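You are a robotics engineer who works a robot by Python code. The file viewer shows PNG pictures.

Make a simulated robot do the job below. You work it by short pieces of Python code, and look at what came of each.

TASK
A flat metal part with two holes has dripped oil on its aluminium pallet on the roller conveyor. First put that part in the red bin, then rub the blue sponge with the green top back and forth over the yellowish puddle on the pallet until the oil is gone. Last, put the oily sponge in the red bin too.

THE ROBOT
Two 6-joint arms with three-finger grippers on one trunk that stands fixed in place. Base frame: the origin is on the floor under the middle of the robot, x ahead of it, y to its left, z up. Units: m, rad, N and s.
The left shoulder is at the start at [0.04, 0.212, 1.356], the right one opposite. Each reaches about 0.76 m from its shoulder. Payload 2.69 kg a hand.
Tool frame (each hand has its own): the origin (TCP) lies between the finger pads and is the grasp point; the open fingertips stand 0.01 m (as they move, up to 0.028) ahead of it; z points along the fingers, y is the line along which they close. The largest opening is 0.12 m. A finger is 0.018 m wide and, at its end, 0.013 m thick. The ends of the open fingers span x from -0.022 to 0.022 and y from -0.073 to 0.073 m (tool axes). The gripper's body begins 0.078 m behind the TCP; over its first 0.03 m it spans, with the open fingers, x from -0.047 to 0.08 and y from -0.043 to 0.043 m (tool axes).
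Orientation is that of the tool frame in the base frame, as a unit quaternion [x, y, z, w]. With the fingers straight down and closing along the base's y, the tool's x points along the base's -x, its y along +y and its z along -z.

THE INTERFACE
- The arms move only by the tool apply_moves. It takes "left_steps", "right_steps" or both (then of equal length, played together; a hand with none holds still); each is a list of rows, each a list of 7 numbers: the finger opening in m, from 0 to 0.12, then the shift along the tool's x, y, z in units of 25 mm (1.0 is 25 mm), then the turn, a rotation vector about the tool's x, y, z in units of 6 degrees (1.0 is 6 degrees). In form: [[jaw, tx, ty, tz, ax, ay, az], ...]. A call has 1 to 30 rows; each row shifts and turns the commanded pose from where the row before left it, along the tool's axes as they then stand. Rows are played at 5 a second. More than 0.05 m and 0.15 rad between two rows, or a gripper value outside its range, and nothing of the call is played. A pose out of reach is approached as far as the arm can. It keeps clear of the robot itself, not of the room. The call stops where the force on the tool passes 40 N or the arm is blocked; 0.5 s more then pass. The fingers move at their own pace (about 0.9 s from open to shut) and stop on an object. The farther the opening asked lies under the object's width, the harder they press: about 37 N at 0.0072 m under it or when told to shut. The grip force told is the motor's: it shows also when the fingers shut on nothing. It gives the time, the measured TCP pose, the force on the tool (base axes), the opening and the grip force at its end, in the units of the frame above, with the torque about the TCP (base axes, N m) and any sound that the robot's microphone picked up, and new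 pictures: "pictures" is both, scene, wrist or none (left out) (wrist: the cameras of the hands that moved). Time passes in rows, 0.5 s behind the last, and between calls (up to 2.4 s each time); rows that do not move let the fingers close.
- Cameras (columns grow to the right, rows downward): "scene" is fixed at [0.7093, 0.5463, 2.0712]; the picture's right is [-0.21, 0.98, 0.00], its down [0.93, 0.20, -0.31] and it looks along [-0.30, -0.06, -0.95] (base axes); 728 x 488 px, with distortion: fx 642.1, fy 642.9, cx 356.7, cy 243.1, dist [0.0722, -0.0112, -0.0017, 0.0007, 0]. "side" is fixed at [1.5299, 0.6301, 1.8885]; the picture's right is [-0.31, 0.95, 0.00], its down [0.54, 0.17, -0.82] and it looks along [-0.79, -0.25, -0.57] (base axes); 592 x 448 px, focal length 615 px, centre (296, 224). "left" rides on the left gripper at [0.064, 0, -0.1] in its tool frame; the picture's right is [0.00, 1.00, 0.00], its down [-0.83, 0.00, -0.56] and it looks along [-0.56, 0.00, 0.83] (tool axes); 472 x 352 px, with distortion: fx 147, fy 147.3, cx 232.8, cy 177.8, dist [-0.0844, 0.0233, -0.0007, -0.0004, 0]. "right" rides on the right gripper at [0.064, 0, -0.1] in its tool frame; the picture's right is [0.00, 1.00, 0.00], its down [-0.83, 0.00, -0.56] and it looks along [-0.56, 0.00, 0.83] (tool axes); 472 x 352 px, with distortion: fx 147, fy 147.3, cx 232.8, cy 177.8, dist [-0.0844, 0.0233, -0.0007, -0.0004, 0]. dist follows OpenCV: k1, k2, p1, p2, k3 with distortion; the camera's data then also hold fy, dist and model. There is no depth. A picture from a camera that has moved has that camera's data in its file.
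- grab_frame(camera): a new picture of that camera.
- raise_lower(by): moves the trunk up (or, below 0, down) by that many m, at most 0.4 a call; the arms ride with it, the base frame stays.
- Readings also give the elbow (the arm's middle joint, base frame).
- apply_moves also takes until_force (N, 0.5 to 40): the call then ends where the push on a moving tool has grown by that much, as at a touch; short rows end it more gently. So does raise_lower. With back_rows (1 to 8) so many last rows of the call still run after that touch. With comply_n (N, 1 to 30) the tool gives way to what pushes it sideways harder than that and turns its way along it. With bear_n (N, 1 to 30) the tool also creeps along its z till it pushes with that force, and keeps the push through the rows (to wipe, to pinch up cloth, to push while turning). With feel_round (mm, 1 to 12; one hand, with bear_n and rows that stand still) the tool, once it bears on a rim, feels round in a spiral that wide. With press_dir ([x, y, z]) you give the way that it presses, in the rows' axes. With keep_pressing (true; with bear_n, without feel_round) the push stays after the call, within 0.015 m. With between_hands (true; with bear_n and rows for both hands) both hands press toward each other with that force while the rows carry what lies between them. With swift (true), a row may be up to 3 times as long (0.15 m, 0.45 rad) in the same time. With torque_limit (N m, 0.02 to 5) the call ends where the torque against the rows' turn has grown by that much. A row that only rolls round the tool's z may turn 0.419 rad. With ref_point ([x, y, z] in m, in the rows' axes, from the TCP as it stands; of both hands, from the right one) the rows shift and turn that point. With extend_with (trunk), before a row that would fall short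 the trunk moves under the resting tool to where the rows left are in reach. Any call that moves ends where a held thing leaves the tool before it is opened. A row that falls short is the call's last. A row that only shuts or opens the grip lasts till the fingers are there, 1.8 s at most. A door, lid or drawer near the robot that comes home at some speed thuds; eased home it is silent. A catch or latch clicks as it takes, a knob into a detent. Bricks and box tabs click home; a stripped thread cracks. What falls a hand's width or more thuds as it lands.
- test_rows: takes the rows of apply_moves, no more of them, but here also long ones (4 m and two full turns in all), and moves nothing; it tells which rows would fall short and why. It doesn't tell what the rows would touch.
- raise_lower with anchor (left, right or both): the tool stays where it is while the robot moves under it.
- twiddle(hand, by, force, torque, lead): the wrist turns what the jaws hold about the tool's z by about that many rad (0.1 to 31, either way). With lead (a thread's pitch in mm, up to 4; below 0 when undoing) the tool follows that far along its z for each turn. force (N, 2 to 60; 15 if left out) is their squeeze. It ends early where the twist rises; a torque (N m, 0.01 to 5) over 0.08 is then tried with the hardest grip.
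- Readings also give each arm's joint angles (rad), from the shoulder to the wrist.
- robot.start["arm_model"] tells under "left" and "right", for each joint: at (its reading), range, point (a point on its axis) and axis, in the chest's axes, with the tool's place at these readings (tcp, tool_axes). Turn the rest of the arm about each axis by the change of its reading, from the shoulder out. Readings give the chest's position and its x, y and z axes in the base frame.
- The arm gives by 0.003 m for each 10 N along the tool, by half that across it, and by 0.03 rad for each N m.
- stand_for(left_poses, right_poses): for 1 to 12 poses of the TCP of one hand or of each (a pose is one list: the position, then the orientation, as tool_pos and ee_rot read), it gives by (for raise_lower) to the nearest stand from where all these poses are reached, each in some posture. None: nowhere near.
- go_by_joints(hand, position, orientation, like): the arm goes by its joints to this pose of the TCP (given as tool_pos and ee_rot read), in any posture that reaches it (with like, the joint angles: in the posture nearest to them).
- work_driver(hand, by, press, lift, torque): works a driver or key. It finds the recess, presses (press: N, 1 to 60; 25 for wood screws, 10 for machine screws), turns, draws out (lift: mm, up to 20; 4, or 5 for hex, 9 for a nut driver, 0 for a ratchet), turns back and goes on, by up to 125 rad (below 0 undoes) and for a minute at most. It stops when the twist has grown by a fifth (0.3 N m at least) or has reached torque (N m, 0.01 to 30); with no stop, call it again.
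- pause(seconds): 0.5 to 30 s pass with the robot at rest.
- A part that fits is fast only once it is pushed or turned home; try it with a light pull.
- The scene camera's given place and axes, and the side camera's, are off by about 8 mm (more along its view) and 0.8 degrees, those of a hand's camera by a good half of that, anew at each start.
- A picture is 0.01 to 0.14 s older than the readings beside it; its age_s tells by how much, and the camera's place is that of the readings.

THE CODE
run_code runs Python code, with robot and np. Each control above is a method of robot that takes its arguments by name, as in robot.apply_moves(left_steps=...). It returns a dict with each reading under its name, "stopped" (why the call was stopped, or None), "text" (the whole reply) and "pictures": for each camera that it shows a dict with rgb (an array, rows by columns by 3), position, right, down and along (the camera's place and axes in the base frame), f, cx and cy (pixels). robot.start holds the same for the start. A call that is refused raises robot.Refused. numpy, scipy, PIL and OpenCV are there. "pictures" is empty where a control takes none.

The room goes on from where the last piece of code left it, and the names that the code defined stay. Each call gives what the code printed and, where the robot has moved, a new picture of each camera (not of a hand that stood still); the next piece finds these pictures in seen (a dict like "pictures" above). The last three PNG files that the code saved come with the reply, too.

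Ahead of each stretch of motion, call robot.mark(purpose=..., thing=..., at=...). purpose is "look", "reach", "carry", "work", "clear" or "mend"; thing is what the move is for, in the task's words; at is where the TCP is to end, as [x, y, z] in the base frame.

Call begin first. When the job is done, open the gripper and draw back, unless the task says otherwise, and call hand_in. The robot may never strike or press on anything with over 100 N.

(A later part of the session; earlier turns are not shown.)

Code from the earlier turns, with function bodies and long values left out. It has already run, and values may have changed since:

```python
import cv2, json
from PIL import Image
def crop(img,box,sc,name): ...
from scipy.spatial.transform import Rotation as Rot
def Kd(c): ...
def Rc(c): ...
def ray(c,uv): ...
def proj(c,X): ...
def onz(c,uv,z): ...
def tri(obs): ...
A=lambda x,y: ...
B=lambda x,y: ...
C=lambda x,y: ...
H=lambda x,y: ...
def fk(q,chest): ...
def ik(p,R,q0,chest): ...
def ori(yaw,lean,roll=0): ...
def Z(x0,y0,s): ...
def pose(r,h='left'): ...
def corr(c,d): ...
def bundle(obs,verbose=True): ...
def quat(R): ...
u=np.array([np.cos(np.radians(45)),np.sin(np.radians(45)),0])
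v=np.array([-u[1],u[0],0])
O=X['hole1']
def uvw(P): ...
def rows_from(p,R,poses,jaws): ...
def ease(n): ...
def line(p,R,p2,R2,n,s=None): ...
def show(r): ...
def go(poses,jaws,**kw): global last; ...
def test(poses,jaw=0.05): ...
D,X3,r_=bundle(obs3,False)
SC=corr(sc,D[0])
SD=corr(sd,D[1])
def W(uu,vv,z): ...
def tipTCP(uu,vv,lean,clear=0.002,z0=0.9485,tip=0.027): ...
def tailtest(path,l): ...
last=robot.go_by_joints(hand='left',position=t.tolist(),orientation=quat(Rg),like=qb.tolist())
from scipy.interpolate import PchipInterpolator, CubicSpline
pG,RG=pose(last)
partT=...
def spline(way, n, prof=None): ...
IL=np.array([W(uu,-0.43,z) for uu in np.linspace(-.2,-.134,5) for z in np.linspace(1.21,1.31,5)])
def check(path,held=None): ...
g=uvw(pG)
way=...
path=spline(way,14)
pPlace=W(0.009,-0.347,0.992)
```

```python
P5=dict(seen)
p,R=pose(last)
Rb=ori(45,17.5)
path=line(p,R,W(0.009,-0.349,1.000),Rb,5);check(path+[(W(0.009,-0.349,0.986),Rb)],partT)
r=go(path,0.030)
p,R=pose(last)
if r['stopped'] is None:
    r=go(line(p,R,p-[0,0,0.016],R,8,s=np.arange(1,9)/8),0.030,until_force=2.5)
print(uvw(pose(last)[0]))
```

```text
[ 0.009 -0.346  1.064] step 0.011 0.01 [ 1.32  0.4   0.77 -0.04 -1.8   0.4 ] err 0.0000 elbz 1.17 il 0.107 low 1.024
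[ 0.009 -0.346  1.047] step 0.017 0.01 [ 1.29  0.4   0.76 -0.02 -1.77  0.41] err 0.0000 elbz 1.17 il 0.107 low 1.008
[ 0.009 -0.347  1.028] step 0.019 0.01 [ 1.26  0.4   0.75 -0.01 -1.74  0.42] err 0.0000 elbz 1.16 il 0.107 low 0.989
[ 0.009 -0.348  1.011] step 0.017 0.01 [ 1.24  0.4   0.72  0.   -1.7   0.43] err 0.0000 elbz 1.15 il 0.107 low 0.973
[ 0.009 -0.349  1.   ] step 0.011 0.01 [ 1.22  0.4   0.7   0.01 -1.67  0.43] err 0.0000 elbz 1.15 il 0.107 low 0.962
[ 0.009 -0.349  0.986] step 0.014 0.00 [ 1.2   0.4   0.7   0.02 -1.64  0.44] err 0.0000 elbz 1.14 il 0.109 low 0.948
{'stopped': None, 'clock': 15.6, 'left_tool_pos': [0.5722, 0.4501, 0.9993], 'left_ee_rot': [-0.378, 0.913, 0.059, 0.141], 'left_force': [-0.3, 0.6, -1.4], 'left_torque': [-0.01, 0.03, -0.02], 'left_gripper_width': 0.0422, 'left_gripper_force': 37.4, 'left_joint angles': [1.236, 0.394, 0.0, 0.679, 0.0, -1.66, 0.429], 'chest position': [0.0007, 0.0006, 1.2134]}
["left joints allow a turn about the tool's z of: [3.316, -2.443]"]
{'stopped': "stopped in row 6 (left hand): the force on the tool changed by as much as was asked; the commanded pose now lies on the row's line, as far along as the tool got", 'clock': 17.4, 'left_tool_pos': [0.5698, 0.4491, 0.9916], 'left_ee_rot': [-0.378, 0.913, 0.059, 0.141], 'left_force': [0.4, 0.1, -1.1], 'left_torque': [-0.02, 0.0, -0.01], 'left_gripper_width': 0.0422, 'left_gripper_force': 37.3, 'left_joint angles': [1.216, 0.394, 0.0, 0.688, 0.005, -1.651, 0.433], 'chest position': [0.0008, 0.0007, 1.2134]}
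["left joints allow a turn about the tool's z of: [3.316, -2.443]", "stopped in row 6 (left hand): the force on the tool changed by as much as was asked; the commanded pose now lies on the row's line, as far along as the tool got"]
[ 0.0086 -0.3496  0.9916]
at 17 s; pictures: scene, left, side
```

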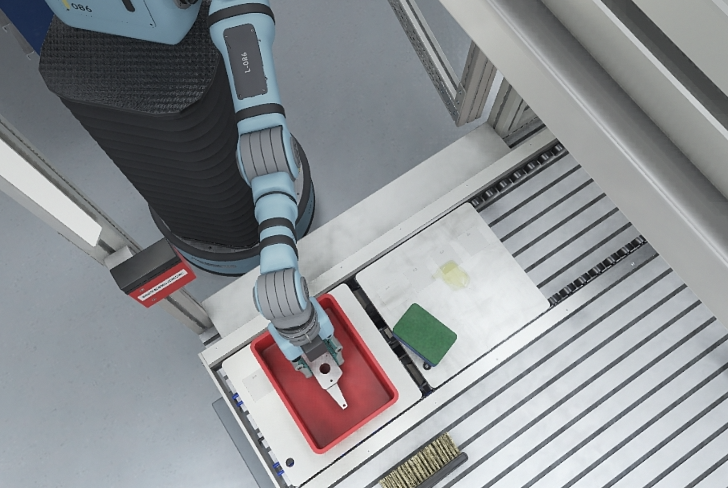

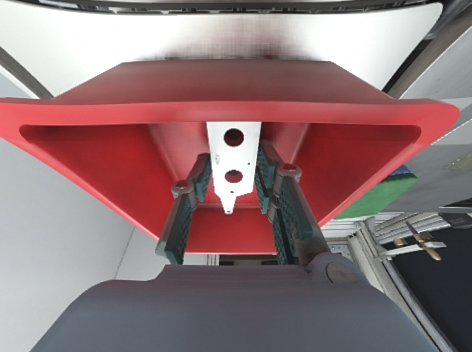

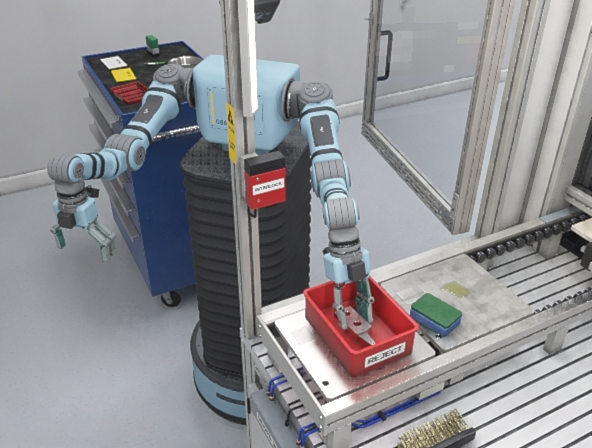

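```python
def sponge_fit(img,cam,z=0.977,roi=None):
    im=cv2.resize(img,None,fx=4,fy=4,interpolation=cv2.INTER_CUBIC).astype(int)
    m=((im[...,1]-im[...,0]>28)&(im[...,1]-im[...,2]>14)).astype(np.uint8)
    if roi: 
        mm=np.zeros_like(m);mm[roi[1]*4:roi[3]*4,roi[0]*4:roi[2]*4]=1;m*=mm
    cs,_=cv2.findContours(m,cv2.RETR_EXTERNAL,cv2.CHAIN_APPROX_NONE);c_=max(cs,key=cv2.contourArea)[:,0]
    Pp=np.array([onz(cam,((x+.5)/4-.5,(y+.5)/4-.5),z)[:2] for x,y in c_[::2]])
    return cv2.minAreaRect((Pp*1000).astype(np.float32))
print(sponge_fit(P5['scene']['rgb'],SC,roi=(380,290,470,380)))
print(sponge_fit(P5['side']['rgb'],SD,roi=(400,280,480,345)))
print(sponge_fit(P5['left']['rgb'],corr(P5['left'],D[2]),roi=(305,110,380,185)))
crop(P5['left']['rgb'],(290,70,472,190),6,'a.png')
crop(P5['scene']['rgb'],(380,230,500,380),7,'b.png')
```

```text
((496.45440673828125, 619.7035522460938), (92.7064437866211, 62.72776794433594), 61.865169525146484)
((496.35015869140625, 620.1830444335938), (92.3177261352539, 63.63981628417969), 61.83346176147461)
((497.49346923828125, 626.4898071289062), (97.46586608886719, 66.79650115966797), 62.0306396484375)
at 17 s; pictures: a.png, b.png
```

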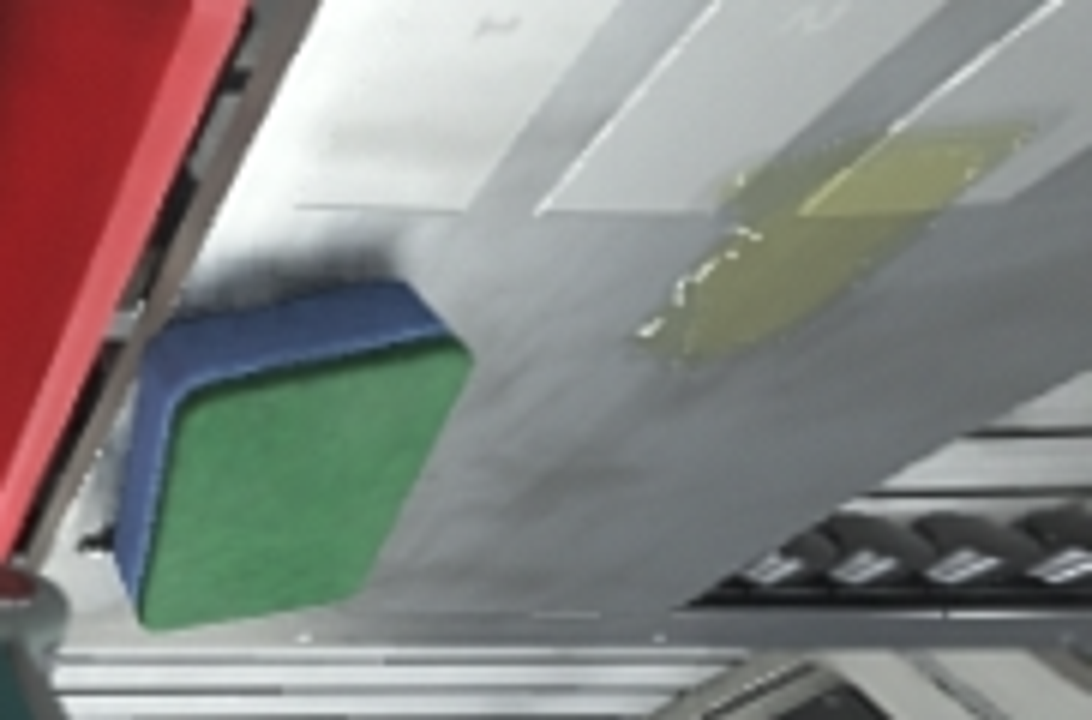

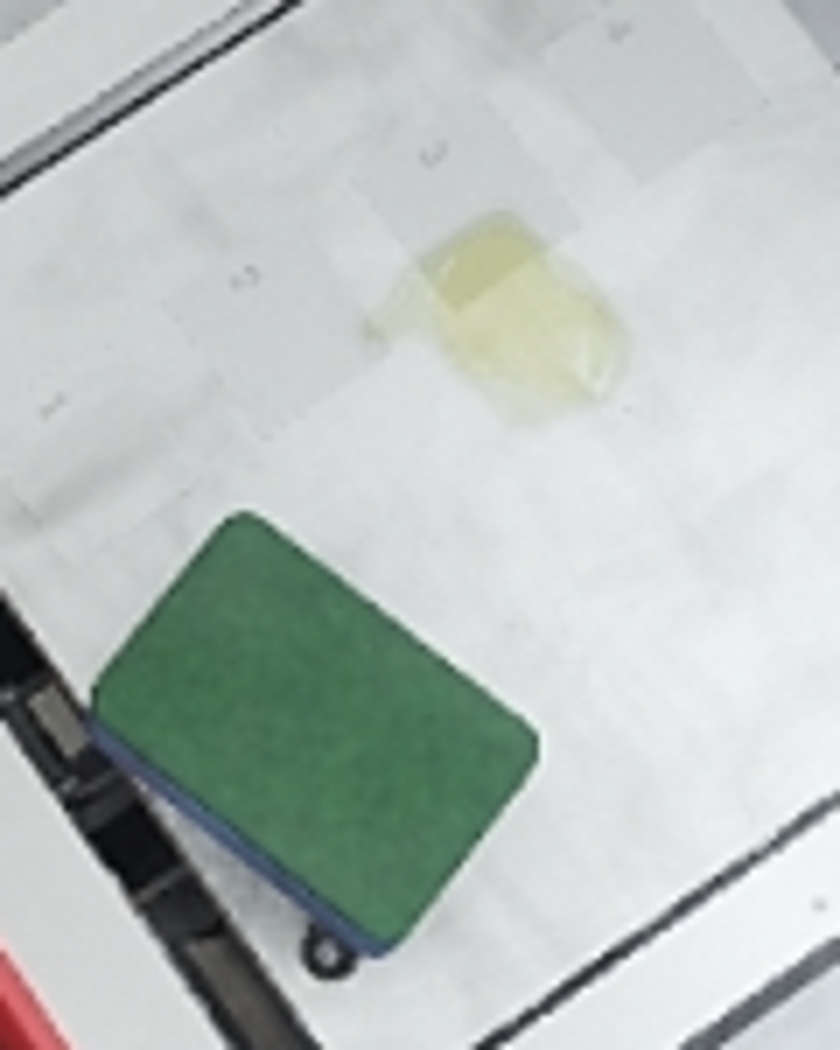

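```python
spC=np.array([0.4965,0.6197,0]);spY=61.9
def spTCP(C,yaw,lean,clear=0.007,along=-0.002,tip=0.026,z0=0.9485):
    l=np.radians(lean);e=np.array([np.cos(np.radians(yaw)),np.sin(np.radians(yaw)),0])
    P=C+e*(along-tip*np.sin(l));P[2]=z0+clear+tip*np.cos(l)+0.022*np.sin(l);return P
for l in (19,21,23):
    print('lean',l)
    Ps=spTCP(spC,spY,l)
    check([(Ps,ori(spY,l))]+[(spTCP(W(uu,vv,0),spY,l),ori(spY,l)) for uu,vv in [(.02,-.12),(.02,-.07),(.02,-.02),(.02,0),(-.01,-.07),(-.02,-.07)]])
p,R=pose(last);g=uvw(p)
Ps=spTCP(spC,spY,22);Rs=ori(spY,22);hov=Ps+np.array([0,0,.042])-0.008*np.array([np.cos(np.radians(spY)),np.sin(np.radians(spY)),0])
h=uvw(hov);print(h)
way=[(p,45,17.5),(W(g[0],g[1],1.03),45,18.5),(W(0.016,-0.335,1.078),47,20),(W(0.035,-0.27,1.09),53,21.5),(W(h[0]-.004,h[1]-0.018,1.068),60,22),(hov,spY,22)]
path=spline(way,10);check(path);test(path,.056)
```

```text
lean 19
[ 0.067 -0.18   0.987] step 0.179 0.30 [ 1.41  0.68  0.21 -0.03 -1.35  0.43] err 0.0001 elbz 1.20 il 0.242 
[ 0.01  -0.123  0.987] step 0.081 0.00 [ 1.52  0.78  0.03 -0.07 -1.4   0.32] err 0.0400 elbz 1.23 il 0.285 
[ 0.01  -0.073  0.987] step 0.050 0.00 [ 1.51  0.89  0.03 -0.02 -1.39  0.21] err 0.0384 elbz 1.23 il 0.319 
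[ 0.01  -0.023  0.987] step 0.050 0.00 [ 1.5   0.99  0.03  0.02 -1.36  0.1 ] err 0.0332 elbz 1.23 il 0.349 
[ 0.01  -0.003  0.987] step 0.020 0.00 [ 1.5   1.03  0.03  0.05 -1.35  0.05] err 0.0301 elbz 1.23 il 0.360 
[-0.02  -0.073  0.987] step 0.076 0.00 [ 1.52  0.89  0.03 -0.03 -1.47  0.2 ] err 0.0586 elbz 1.23 il 0.321 
[-0.03  -0.073  0.987] step 0.010 0.00 [ 1.52  0.9   0.03 -0.03 -1.49  0.2 ] err 0.0653 elbz 1.23 il 0.321 
lean 21
[ 0.067 -0.18   0.988] step 0.179 0.30 [ 1.21  0.69  0.54  0.07 -1.49  0.46] err 0.0000 elbz 1.16 il 0.245 
[ 0.009 -0.123  0.988] step 0.081 0.00 [ 0.69  0.97  1.23  0.54 -1.77  0.69] err 0.0000 elbz 1.10 il 0.292 
[ 0.009 -0.073  0.988] step 0.050 0.00 [ 0.55  1.12  1.22  0.73 -1.67  0.68] err 0.0000 elbz 1.12 il 0.341 
[ 0.009 -0.023  0.988] step 0.050 0.00 [ 0.38  1.29  1.16  0.93 -1.52  0.65] err 0.0000 elbz 1.15 il 0.390 
[ 0.009 -0.003  0.988] step 0.020 0.00 [ 0.3   1.35  1.12  1.03 -1.45  0.63] err 0.0000 elbz 1.16 il 0.410 
[-0.021 -0.073  0.988] step 0.076 0.00 [ 0.27  1.3   1.43  0.98 -1.58  0.91] err 0.0000 elbz 1.15 il 0.336 
[-0.031 -0.073  0.988] step 0.010 0.00 [ 0.13  1.41  1.49  1.09 -1.49  1.  ] err 0.0000 elbz 1.17 il 0.335 
lean 23
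[ 0.066 -0.181  0.988] step 0.178 0.31 [ 1.13  0.7   0.68  0.1  -1.53  0.5 ] err 0.0000 elbz 1.14 il 0.245 
[ 0.008 -0.124  0.988] step 0.081 0.00 [ 0.64  0.98  1.29  0.55 -1.75  0.72] err 0.0000 elbz 1.10 il 0.288 
[ 0.008 -0.074  0.988] step 0.050 0.00 [ 0.49  1.15  1.28  0.75 -1.63  0.73] err 0.0000 elbz 1.12 il 0.337 
[ 0.008 -0.024  0.988] step 0.050 0.00 [ 0.27  1.34  1.22  1.   -1.45  0.73] err 0.0000 elbz 1.16 il 0.387 
[ 0.008 -0.004  0.988] step 0.020 0.00 [ 0.14  1.43  1.18  1.13 -1.34  0.72] err 0.0000 elbz 1.18 il 0.406 
[-0.022 -0.074  0.988] step 0.076 0.00 [ 0.19  1.36  1.48  1.01 -1.51  0.97] err 0.0000 elbz 1.16 il 0.333 
[-0.032 -0.074  0.988] step 0.010 0.00 [-0.04  1.53  1.54  1.18 -1.34  1.1 ] err 0.0000 elbz 1.20 il 0.333 
[ 0.0585 -0.1829  1.0298]
[ 0.009 -0.35   1.004] step 0.012 0.00 [ 1.22  0.4   0.73  0.01 -1.69  0.43] err 0.0000 elbz 1.15 il 0.106 
[ 0.009 -0.35   1.028] step 0.024 0.01 [ 1.26  0.39  0.75 -0.01 -1.74  0.42] err 0.0000 elbz 1.16 il 0.105 
[ 0.012 -0.344  1.061] step 0.034 0.02 [ 1.33  0.4   0.75 -0.04 -1.78  0.41] err 0.0000 elbz 1.18 il 0.108 
[ 0.021 -0.322  1.083] step 0.032 0.05 [ 1.37  0.44  0.74 -0.06 -1.8   0.4 ] err 0.0000 elbz 1.19 il 0.126 
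[ 0.03  -0.289  1.089] step 0.034 0.05 [ 1.36  0.5   0.77 -0.05 -1.82  0.4 ] err 0.0000 elbz 1.19 il 0.153 
[ 0.039 -0.256  1.089] step 0.034 0.05 [ 1.35  0.56  0.77 -0.03 -1.81  0.4 ] err 0.0000 elbz 1.19 il 0.181 
[ 0.048 -0.224  1.081] step 0.034 0.06 [ 1.33  0.62  0.75 -0.01 -1.77  0.42] err 0.0000 elbz 1.18 il 0.207 
[ 0.056 -0.196  1.063] step 0.034 0.05 [ 1.29  0.68  0.73  0.02 -1.73  0.44] err 0.0000 elbz 1.18 il 0.229 
[ 0.058 -0.186  1.041] step 0.024 0.02 [ 1.23  0.7   0.73  0.05 -1.69  0.46] err 0.0000 elbz 1.16 il 0.238 
[ 0.058 -0.183  1.03 ] step 0.012 0.01 [ 1.2   0.7   0.73  0.07 -1.67  0.47] err 0.0000 elbz 1.16 il 0.241 
every row is in reach
at 17 s; pictures: scene, side
```

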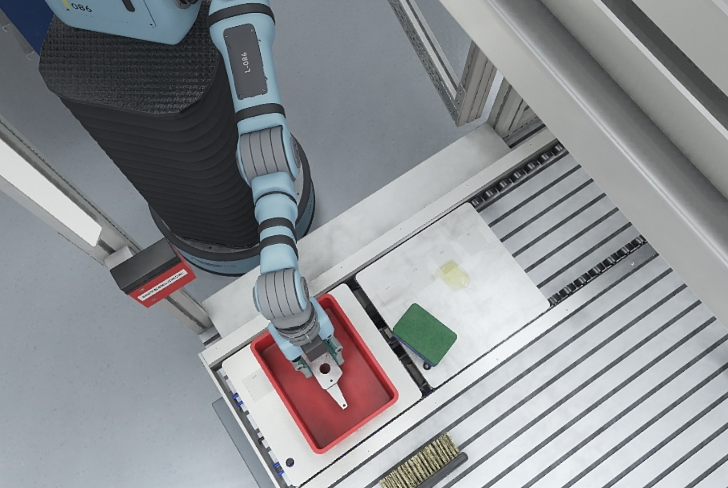

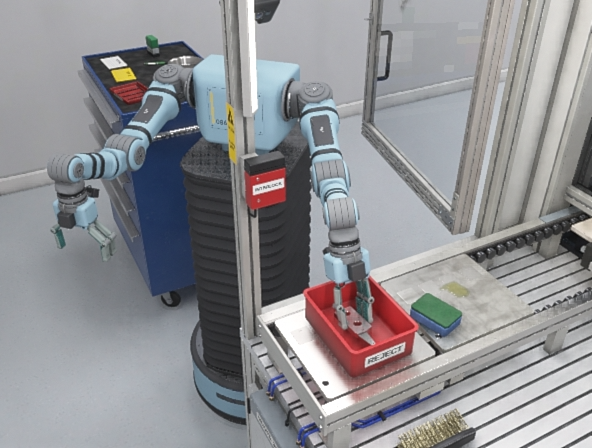

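```python
p,R=pose(last)
robot.mark(purpose="clear",thing="flat metal part with two holes",at=p.tolist())
r=go([(p,R)],0.056)
p,R=pose(last);g=uvw(p)
Ps=spTCP(spC,spY,21);Rs=ori(spY,21);es=np.array([np.cos(np.radians(spY)),np.sin(np.radians(spY)),0])
hov=Ps+np.array([0,0,.042])-0.008*es;h=uvw(hov)
way=[(p,45,17.5),(W(g[0],g[1],1.03),45,18.5),(W(0.016,-0.335,1.078),47,20),(W(0.035,-0.27,1.09),53,21),(W(h[0]-.004,h[1]-0.018,1.068),60,21.5),(hov,spY,21)]
path=spline(way,10)
robot.mark(purpose="reach",thing="blue sponge with the green top",at=Ps.tolist())
r6=go(path,[.056,.056,.056,.056,.064,.072,.080,.088,.09,.09]);print(uvw(pose(last)[0]))
```

```text
{'stopped': None, 'clock': 18.0, 'left_tool_pos': [0.5693, 0.4492, 0.9921], 'left_ee_rot': [-0.378, 0.913, 0.059, 0.141], 'left_force': [-0.1, 0.2, 0.3], 'left_torque': [0.05, 0.01, -0.02], 'left_gripper_width': 0.0564, 'left_gripper_force': 0.1, 'left_joint angles': [1.216, 0.396, 0.0, 0.688, 0.005, -1.651, 0.433], 'chest position': [0.0004, 0.0004, 1.2134]}
["left joints allow a turn about the tool's z of: [3.316, -2.443]"]
{'stopped': None, 'clock': 21.0, 'left_tool_pos': [0.4887, 0.6041, 1.029], 'left_ee_rot': [-0.506, 0.843, 0.094, 0.157], 'left_force': [-0.9, 0.4, 0.5], 'left_torque': [-0.01, -0.01, 0.01], 'left_gripper_width': 0.0897, 'left_gripper_force': 0.0, 'left_joint angles': [1.251, 0.7, 0.0, 0.651, 0.051, -1.637, 0.452], 'chest position': [0.0004, 0.0005, 1.2134]}
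["left joints allow a turn about the tool's z of: [3.316, -2.443]"]
[ 0.0608 -0.1827  1.029 ]
at 21 s; pictures: scene, left, side
```

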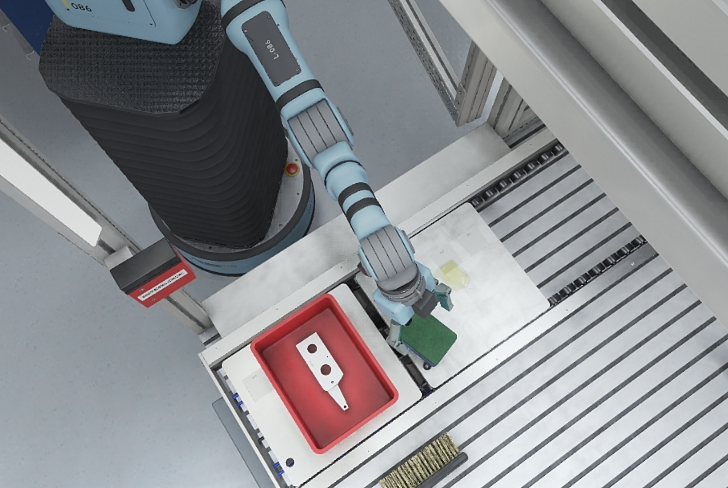

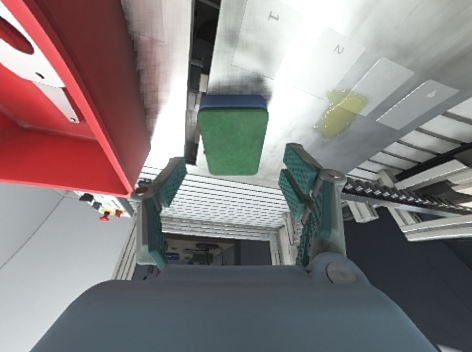

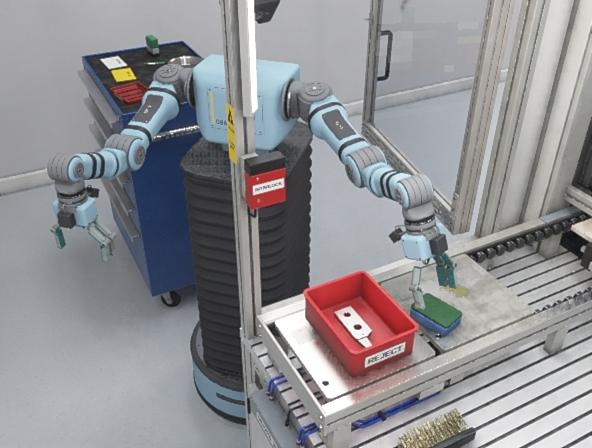

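```python
P6=dict(seen);L6=corr(P6['left'],D[2])
for z in (0.977,0.980,0.983): print(z,sponge_fit(P6['left']['rgb'],L6,z,roi=(190,100,275,180)))
crop(P6['left']['rgb'],(170,70,300,200),8,'a.png')
```

```text
0.977 ((499.85943603515625, 623.6932373046875), (97.19818115234375, 65.06521606445312), 61.78325653076172)
0.98 ((498.47735595703125, 621.13623046875), (94.80912780761719, 63.465980529785156), 61.78327941894531)
0.983 ((497.0951843261719, 618.5789184570312), (92.42005157470703, 61.86671447753906), 61.783233642578125)
at 21 s; pictures: a.png
```

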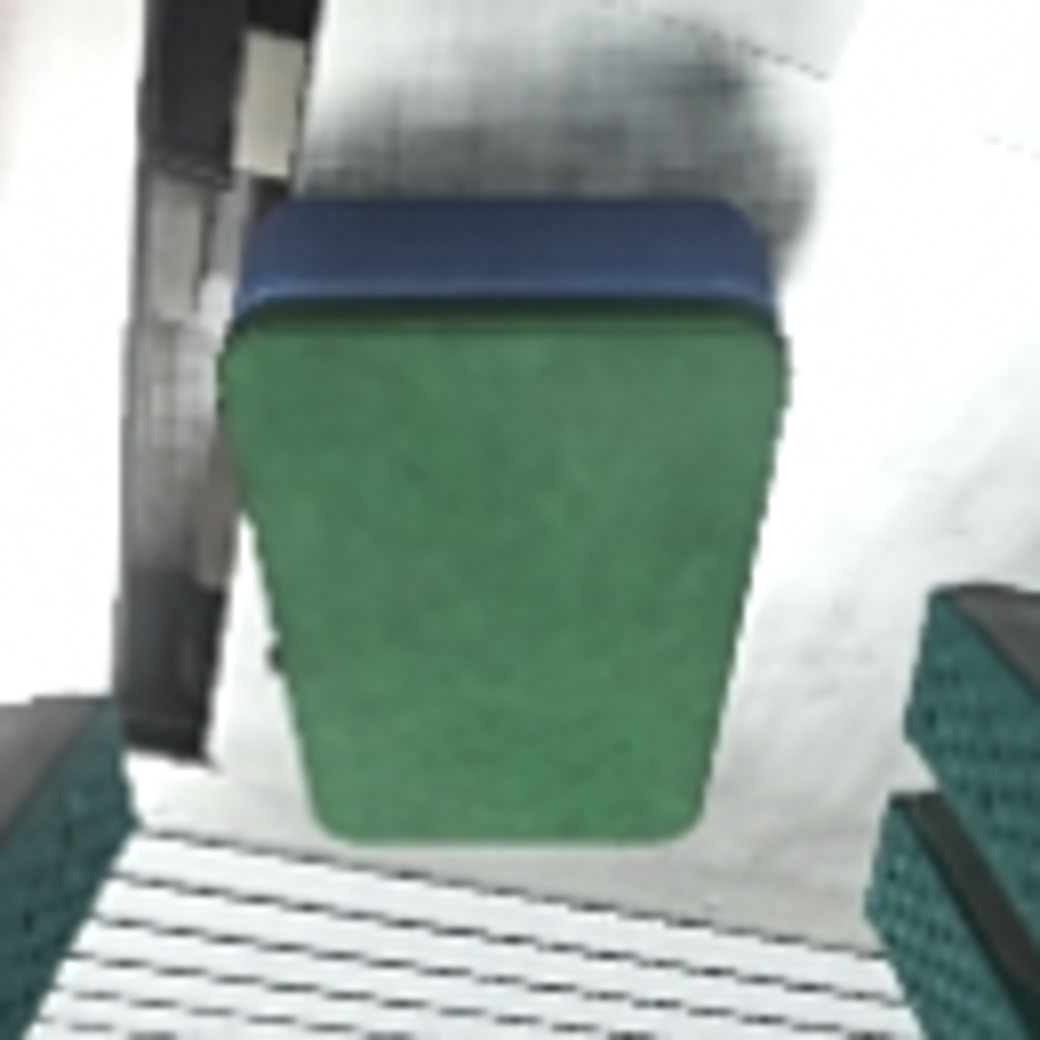

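```python
spC=np.array([0.4975,0.6194,0]);Ps=spTCP(spC,spY,21,clear=0.008)
p,R=pose(last)
r=go(line(p,R,Ps,Rs,4),[.09,.09,.088,.084])
if r['stopped'] is None:
    p,R=pose(last);r7=go([(p,R)],0.052)
print(Ps)
```

```text
{'stopped': None, 'clock': 22.4, 'left_tool_pos': [0.492, 0.6079, 0.9903], 'left_ee_rot': [-0.506, 0.844, 0.094, 0.155], 'left_force': [0.1, 1.0, 0.3], 'left_torque': [-0.02, -0.02, -0.01], 'left_gripper_width': 0.0839, 'left_gripper_force': 0.1, 'left_joint angles': [1.234, 0.689, 0.0, 0.513, 0.054, -1.489, 0.457], 'chest position': [0.0004, 0.0004, 1.2134]}
["left joints allow a turn about the tool's z of: [3.316, -2.443]"]
{'stopped': None, 'clock': 23.2, 'left_tool_pos': [0.4909, 0.609, 0.9899], 'left_ee_rot': [-0.506, 0.844, 0.094, 0.155], 'left_force': [-1.1, 1.6, 1.0], 'left_torque': [0.03, 0.01, -0.04], 'left_gripper_width': 0.0532, 'left_gripper_force': 5.3, 'left_joint angles': [1.225, 0.691, 0.0, 0.529, 0.059, -1.497, 0.459], 'chest position': [0.0001, 0.0002, 1.2134]}
["left joints allow a turn about the tool's z of: [3.316, -2.443]"]
[0.4922 0.6094 0.9887]
at 23 s; pictures: scene, left, side
```

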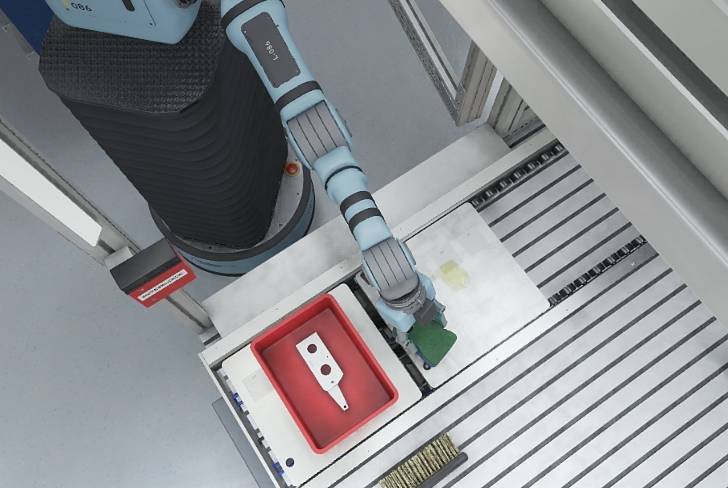

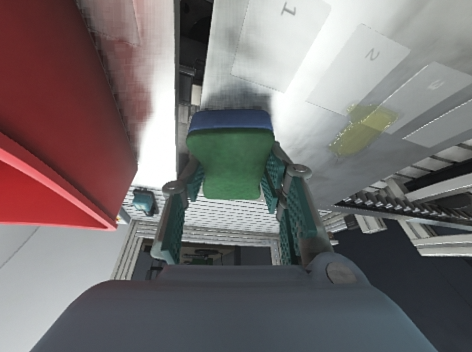

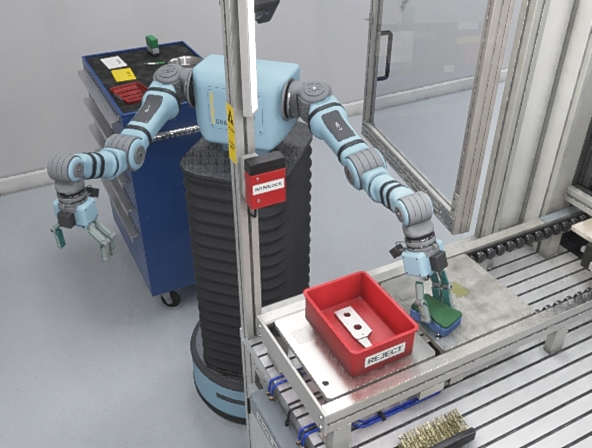

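```python
P7=dict(seen)
crop(P7['left']['rgb'],(150,80,320,230),6,'a.png')
crop(P7['side']['rgb'],(385,245,485,345),9,'b.png')
crop(P7['scene']['rgb'],(380,280,480,380),9,'c.png')
```

```text
at 23 s; pictures: a.png, b.png, c.png
```

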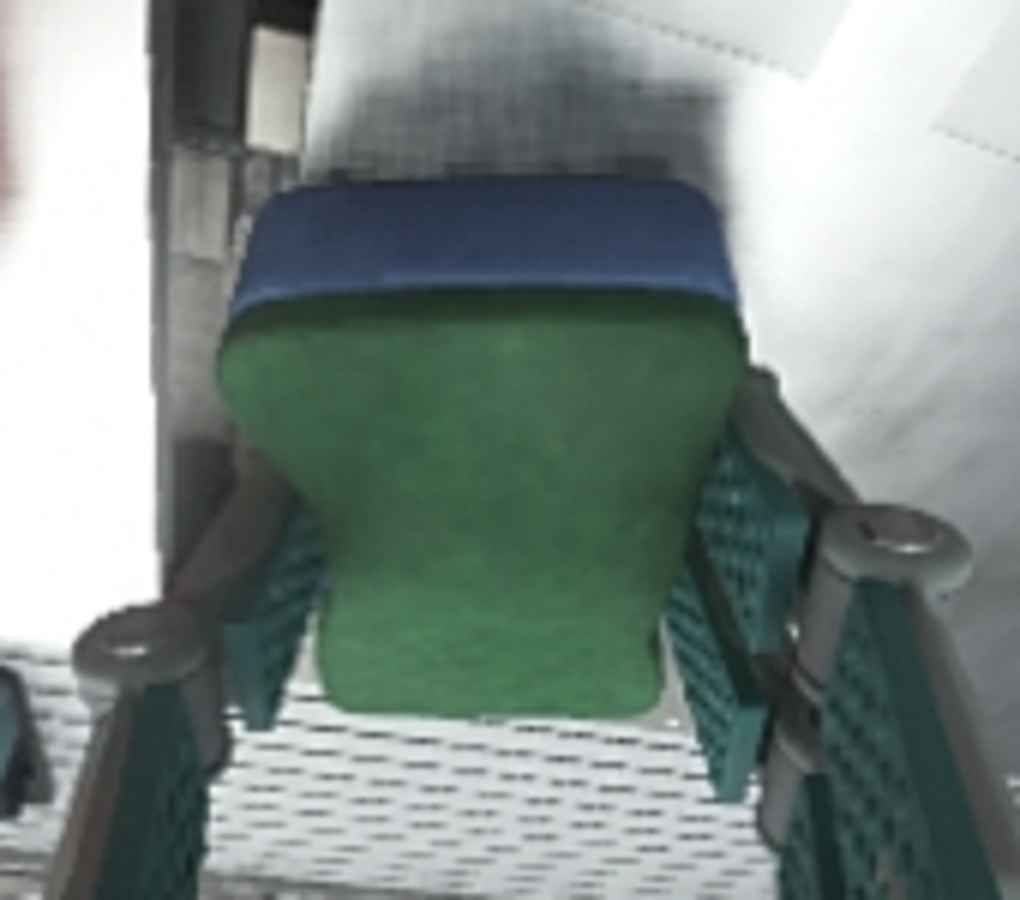

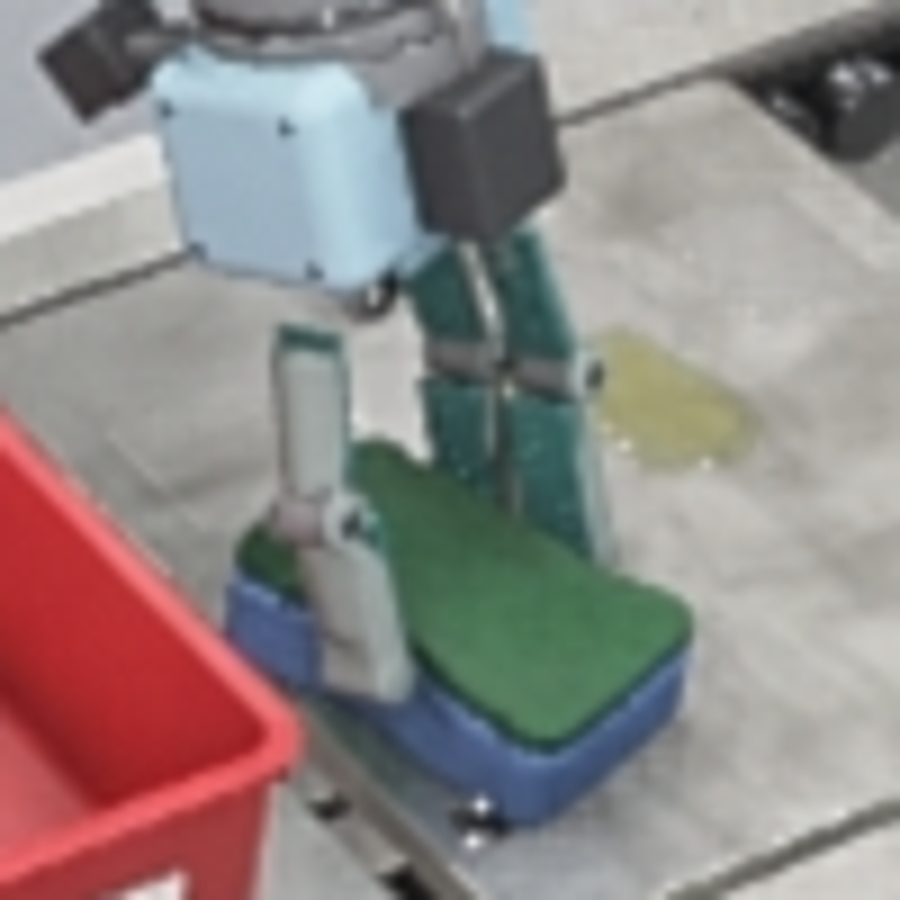

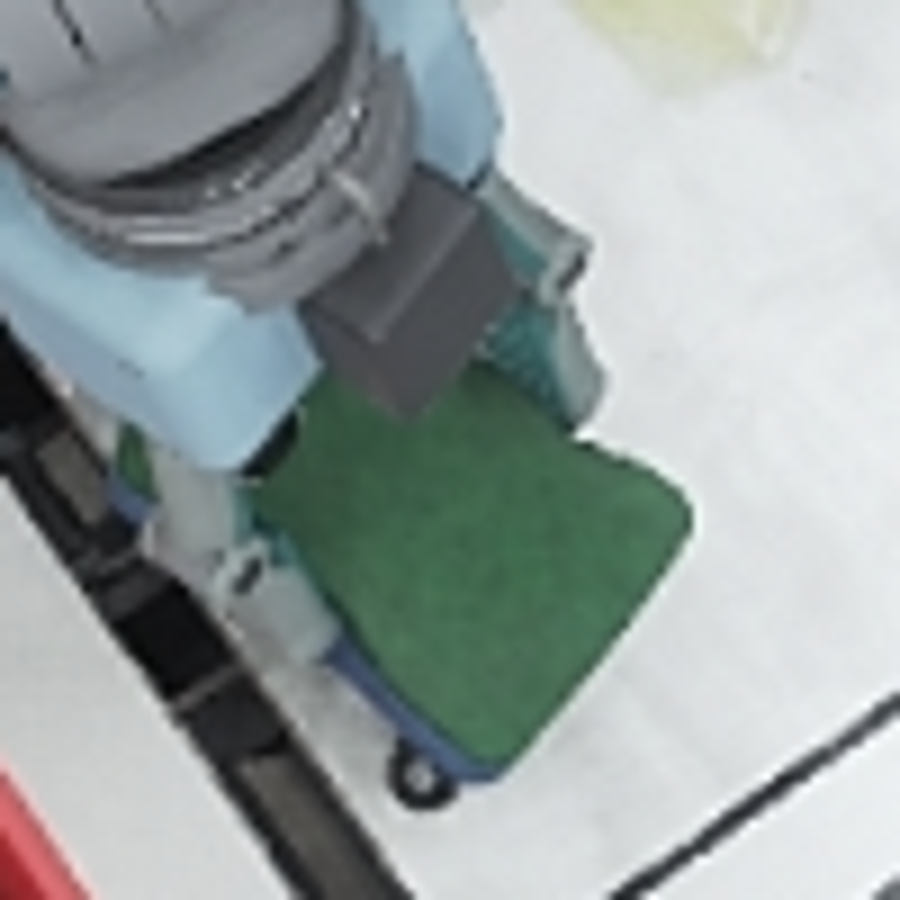

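```python
p,R=pose(last);r7=go([(p,R)],0.040)
crop(robot.grab_frame(camera='side')['pictures']['side']['rgb'],(385,245,485,345),9,'b.png')
```

```text
{'stopped': None, 'clock': 24.5, 'left_tool_pos': [0.4916, 0.6089, 0.9905], 'left_ee_rot': [-0.505, 0.843, 0.095, 0.157], 'left_force': [-0.2, 0.1, 4.0], 'left_torque': [0.01, 0.01, 0.0], 'left_gripper_width': 0.0416, 'left_gripper_force': 7.4, 'left_joint angles': [1.22, 0.691, 0.0, 0.539, 0.059, -1.501, 0.463], 'chest position': [-0.0009, -0.0005, 1.2128]}
["left joints allow a turn about the tool's z of: [3.316, -2.443]"]
at 25 s; pictures: scene, left, side, b.png
```

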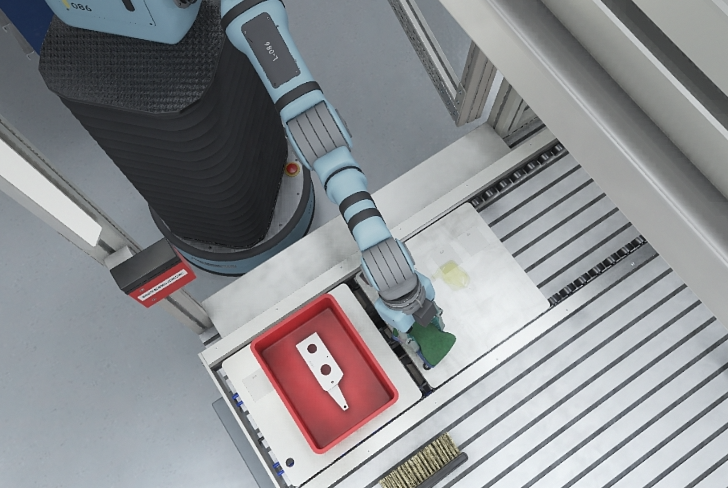

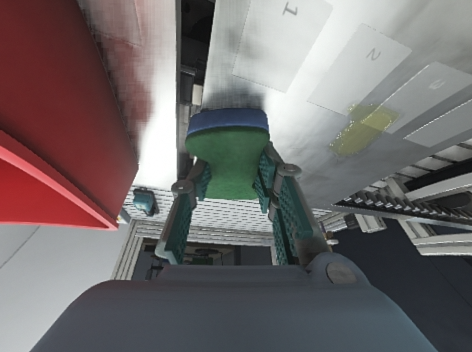

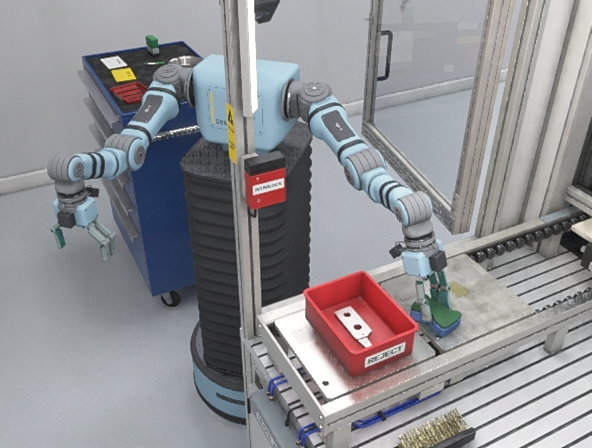

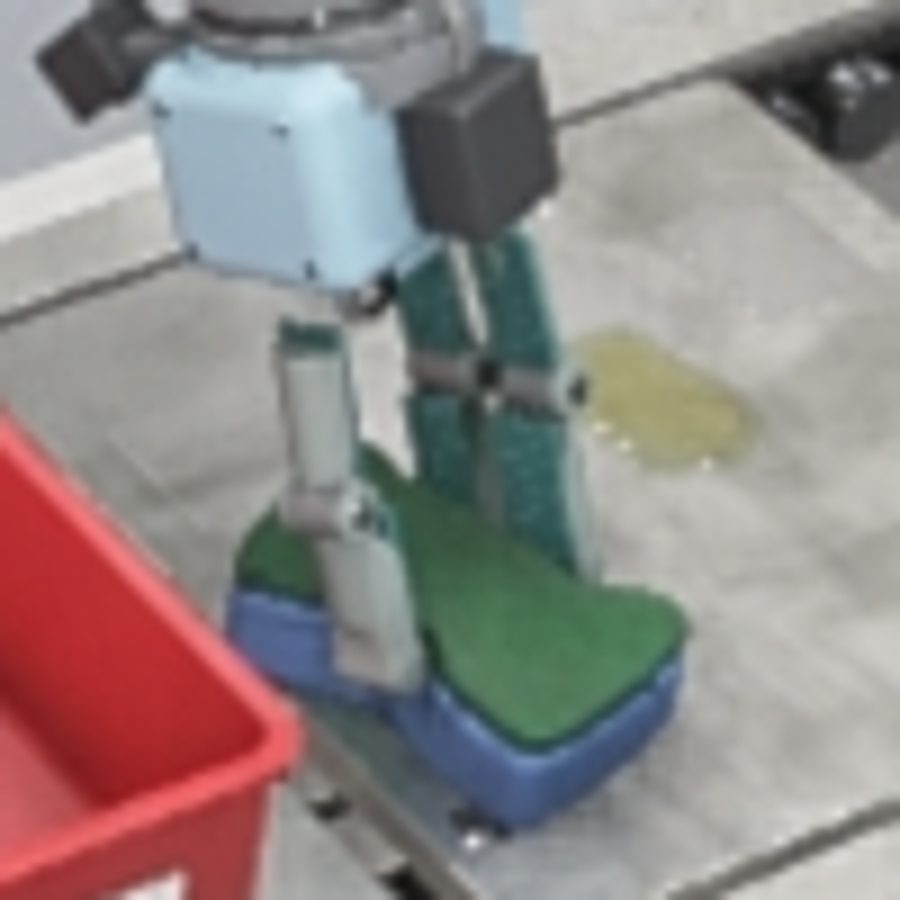

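```python
pS,RS=pose(last);gs=uvw(pS)
off=uvw(pS)-uvw(np.array([spC[0],spC[1],0]));off[2]=0;print(off)
def spP(uu,vv,z): return W(uu+off[0],vv+off[1],z)
UO=0.021
st=spP(UO,-0.120,0.9925)
way=[(pS,spY,21),(W(gs[0]-.004,gs[1]+.005,1.003),spY,21),((pS+st)/2*np.array([1,1,0])+[0,0,1.008],spY,21),(spP(UO+.004,-0.124,1.002),spY,21),(st,spY,21)]
path=spline(way,7);check(path);check([(spP(UO,vv,0.99),Rs) for vv in (-.12,-.07,-.03,-.008)])
robot.mark(purpose="carry",thing="blue sponge with the green top",at=st.tolist())
r8=go(path,0.036);print(uvw(pose(last)[0]))
```

```text
[-0.0116 -0.0033  0.    ]
[ 0.065 -0.18   0.997] step 0.007 0.00 [ 1.24  0.69  0.53  0.05 -1.51  0.46] err 0.0000 elbz 1.17 il 0.244 
[ 0.059 -0.173  1.005] step 0.012 0.00 [ 1.17  0.72  0.67  0.11 -1.6   0.46] err 0.0000 elbz 1.15 il 0.251 
[ 0.045 -0.16   1.008] step 0.019 0.00 [ 1.05  0.78  0.87  0.21 -1.7   0.5 ] err 0.0000 elbz 1.13 il 0.264 
[ 0.032 -0.146  1.008] step 0.019 0.00 [ 0.94  0.84  1.02  0.31 -1.77  0.55] err 0.0000 elbz 1.12 il 0.275 
[ 0.019 -0.133  1.005] step 0.019 0.00 [ 0.83  0.9   1.14  0.42 -1.8   0.61] err 0.0000 elbz 1.11 il 0.285 
[ 0.011 -0.125  0.999] step 0.013 0.00 [ 0.75  0.95  1.2   0.5  -1.79  0.65] err 0.0000 elbz 1.11 il 0.290 
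[ 0.009 -0.123  0.992] step 0.007 0.00 [ 0.72  0.96  1.22  0.52 -1.78  0.67] err 0.0000 elbz 1.10 il 0.292 
[ 0.009 -0.123  0.99 ] step 0.081 0.00 [ 0.71  0.96  1.22  0.52 -1.77  0.67] err 0.0000 elbz 1.10 il 0.292 
[ 0.009 -0.073  0.99 ] step 0.050 0.00 [ 0.58  1.11  1.2   0.7  -1.68  0.66] err 0.0000 elbz 1.12 il 0.341 
[ 0.009 -0.033  0.99 ] step 0.040 0.00 [ 0.46  1.24  1.15  0.86 -1.57  0.64] err 0.0000 elbz 1.14 il 0.380 
[ 0.009 -0.011  0.99 ] step 0.022 0.00 [ 0.38  1.3   1.12  0.95 -1.5   0.61] err 0.0000 elbz 1.15 il 0.402 
{'stopped': None, 'clock': 26.4, 'left_tool_pos': [0.4113, 0.6097, 0.9934], 'left_ee_rot': [-0.505, 0.843, 0.093, 0.158], 'left_force': [0.9, 0.6, 3.1], 'left_torque': [0.03, -0.05, 0.0], 'left_gripper_width': 0.038, 'left_gripper_force': 8.3, 'left_joint angles': [0.709, 0.965, 0.0, 1.23, 0.531, -1.778, 0.675], 'chest position': [0.0012, -0.0005, 1.2138]}
["left joints allow a turn about the tool's z of: [3.665, -2.269]"]
[ 0.01   -0.124   0.9934]
at 26 s; pictures: scene, left, side
```

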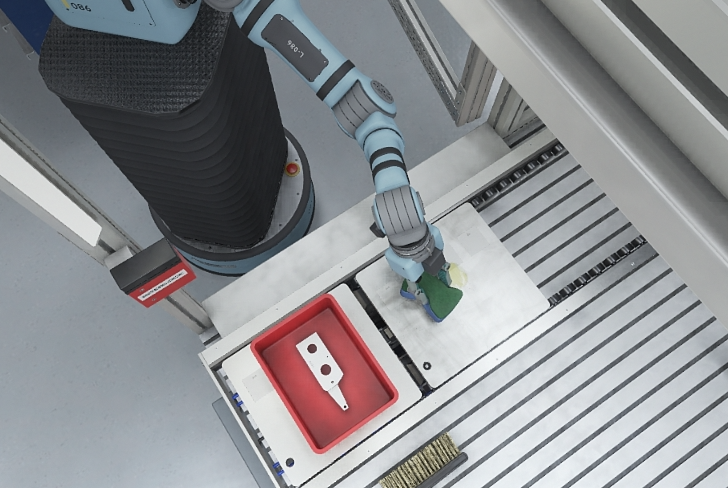

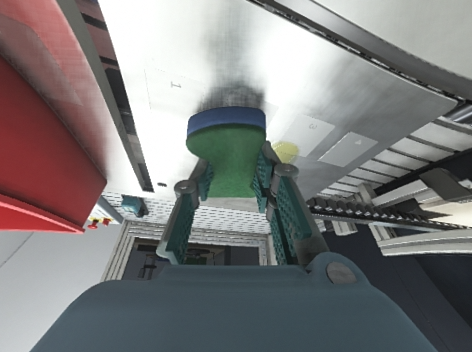

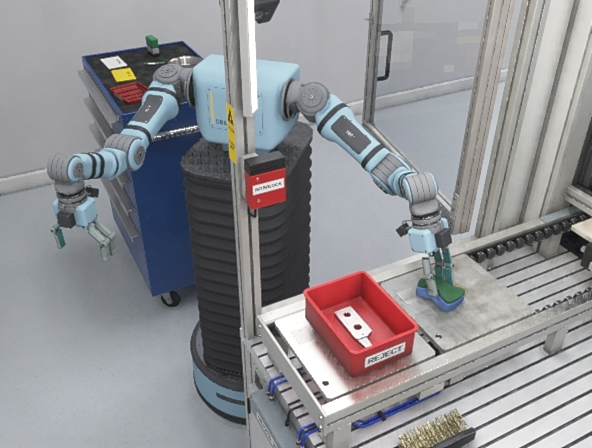

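```python
def strokes(ends,n,z):
    p,R=pose(last);path=[];a_=p.copy();a_[2]=z
    for (uu,vv),k in zip(ends,n):
        b_=spP(uu,vv,z)
        for t in np.arange(1,k+1)/k:
            s_=0.35*t+0.65*(1-np.cos(np.pi*t))/2
            path.append((a_+(b_-a_)*s_,R))
        a_=b_
    return path
p,R=pose(last)
path=strokes([(UO,-.028),(UO,-.118),(UO,-.028),(UO,-.118),(UO,-.008)],[6,6,6,6,6],p[2])
test(path,.036)
robot.mark(purpose="work",thing="yellowish puddle on the pallet",at=path[-1][0].tolist())
r9=go(path,0.036,bear_n=6,press_dir=(R.T@np.array([0,0,-1.])).tolist());print(uvw(pose(last)[0]))
```

```text
every row is in reach
{'stopped': None, 'clock': 32.8, 'left_tool_pos': [0.3302, 0.6879, 0.9892], 'left_ee_rot': [-0.506, 0.843, 0.092, 0.156], 'left_force': [1.4, -1.8, 5.3], 'left_torque': [0.0, -0.1, -0.02], 'left_gripper_width': 0.0375, 'left_gripper_force': 9.0, 'left_joint angles': [0.337, 1.328, 0.0, 1.131, 0.997, -1.48, 0.634], 'chest position': [0.0009, -0.001, 1.2138]}
["left joints allow a turn about the tool's z of: [3.491, -2.269]"]
[ 0.008  -0.0114  0.9892]
at 33 s; pictures: scene, left, side
```

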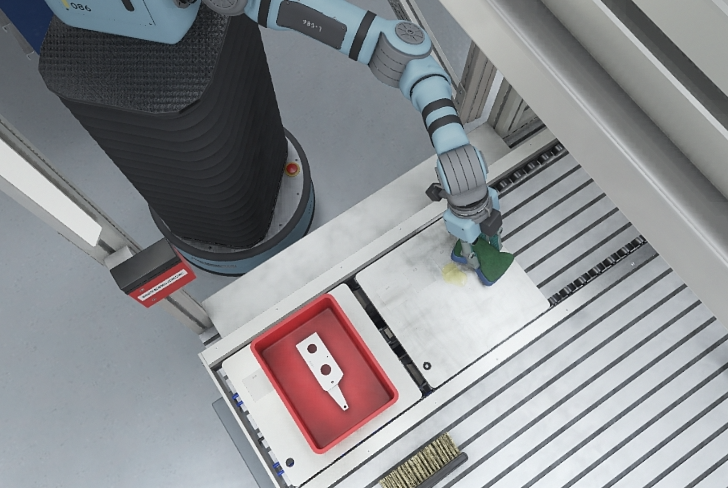

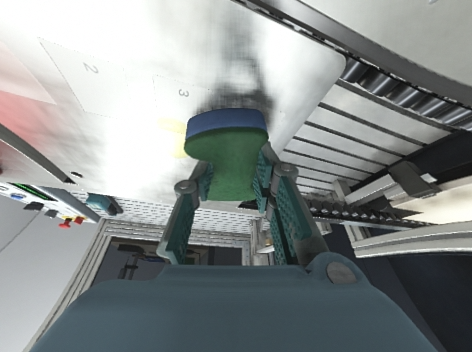

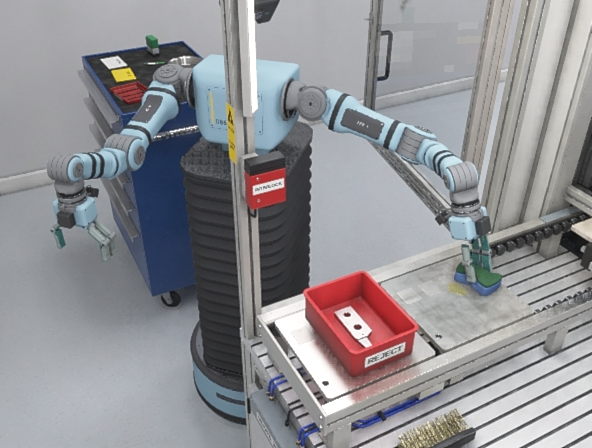

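```python
def avg(cam,n=4): 
    ims=[robot.grab_frame(camera=cam)['pictures'][cam] for _ in range(n)]
    c=dict(ims[0]);c['rgb']=np.mean([i['rgb'].astype(float) for i in ims],0);return c
US=np.arange(-0.08,0.16,0.0005);VS=np.arange(-0.215,0.04,0.0005)
def rect(img,cam):
    UU,VV=np.meshgrid(US,VS,indexing='ij');Pw=O[None,None]+UU[...,None]*u+VV[...,None]*v;Pw[...,2]=0.9485
    uv=proj(cam,Pw.reshape(-1,3)).reshape(UU.shape+(2,)).astype(np.float32)
    return cv2.remap(img.astype(np.float32),uv[...,0],uv[...,1],cv2.INTER_CUBIC)
def yel(im): return ((im[...,0]+im[...,1])/2-im[...,2])/(im.mean(2)+1)
def panel(img,cam,gain=900):
    im=rect(img,cam);y=yel(im);y=y-np.median(y)
    return np.vstack([im.clip(0,255),np.repeat((40+gain*y).clip(0,255)[...,None],3,2)]).astype(np.uint8),y
s9=avg('scene');d9=avg('side')
pa,y0=panel(P5['scene']['rgb'],SC);pb,y1=panel(s9['rgb'],SC);pc,y2=panel(d9['rgb'],SD)
Image.fromarray(np.hstack([pa,pb,pc])).save('a.png')
m0=cv2.GaussianBlur(y0,(0,0),2)>0.04
reg=np.zeros_like(m0);reg[np.ix_((US>-.02)&(US<.06),(VS>-.11)&(VS<-.04))]=True;m0&=reg
print(y0[m0].mean(),y1[m0].mean())
crop(d9['rgb'].astype(np.uint8),(430,230,530,320),9,'b.png')
```

```text
0.1253763 0.13549617
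at 33 s; pictures: a.png, b.png
```

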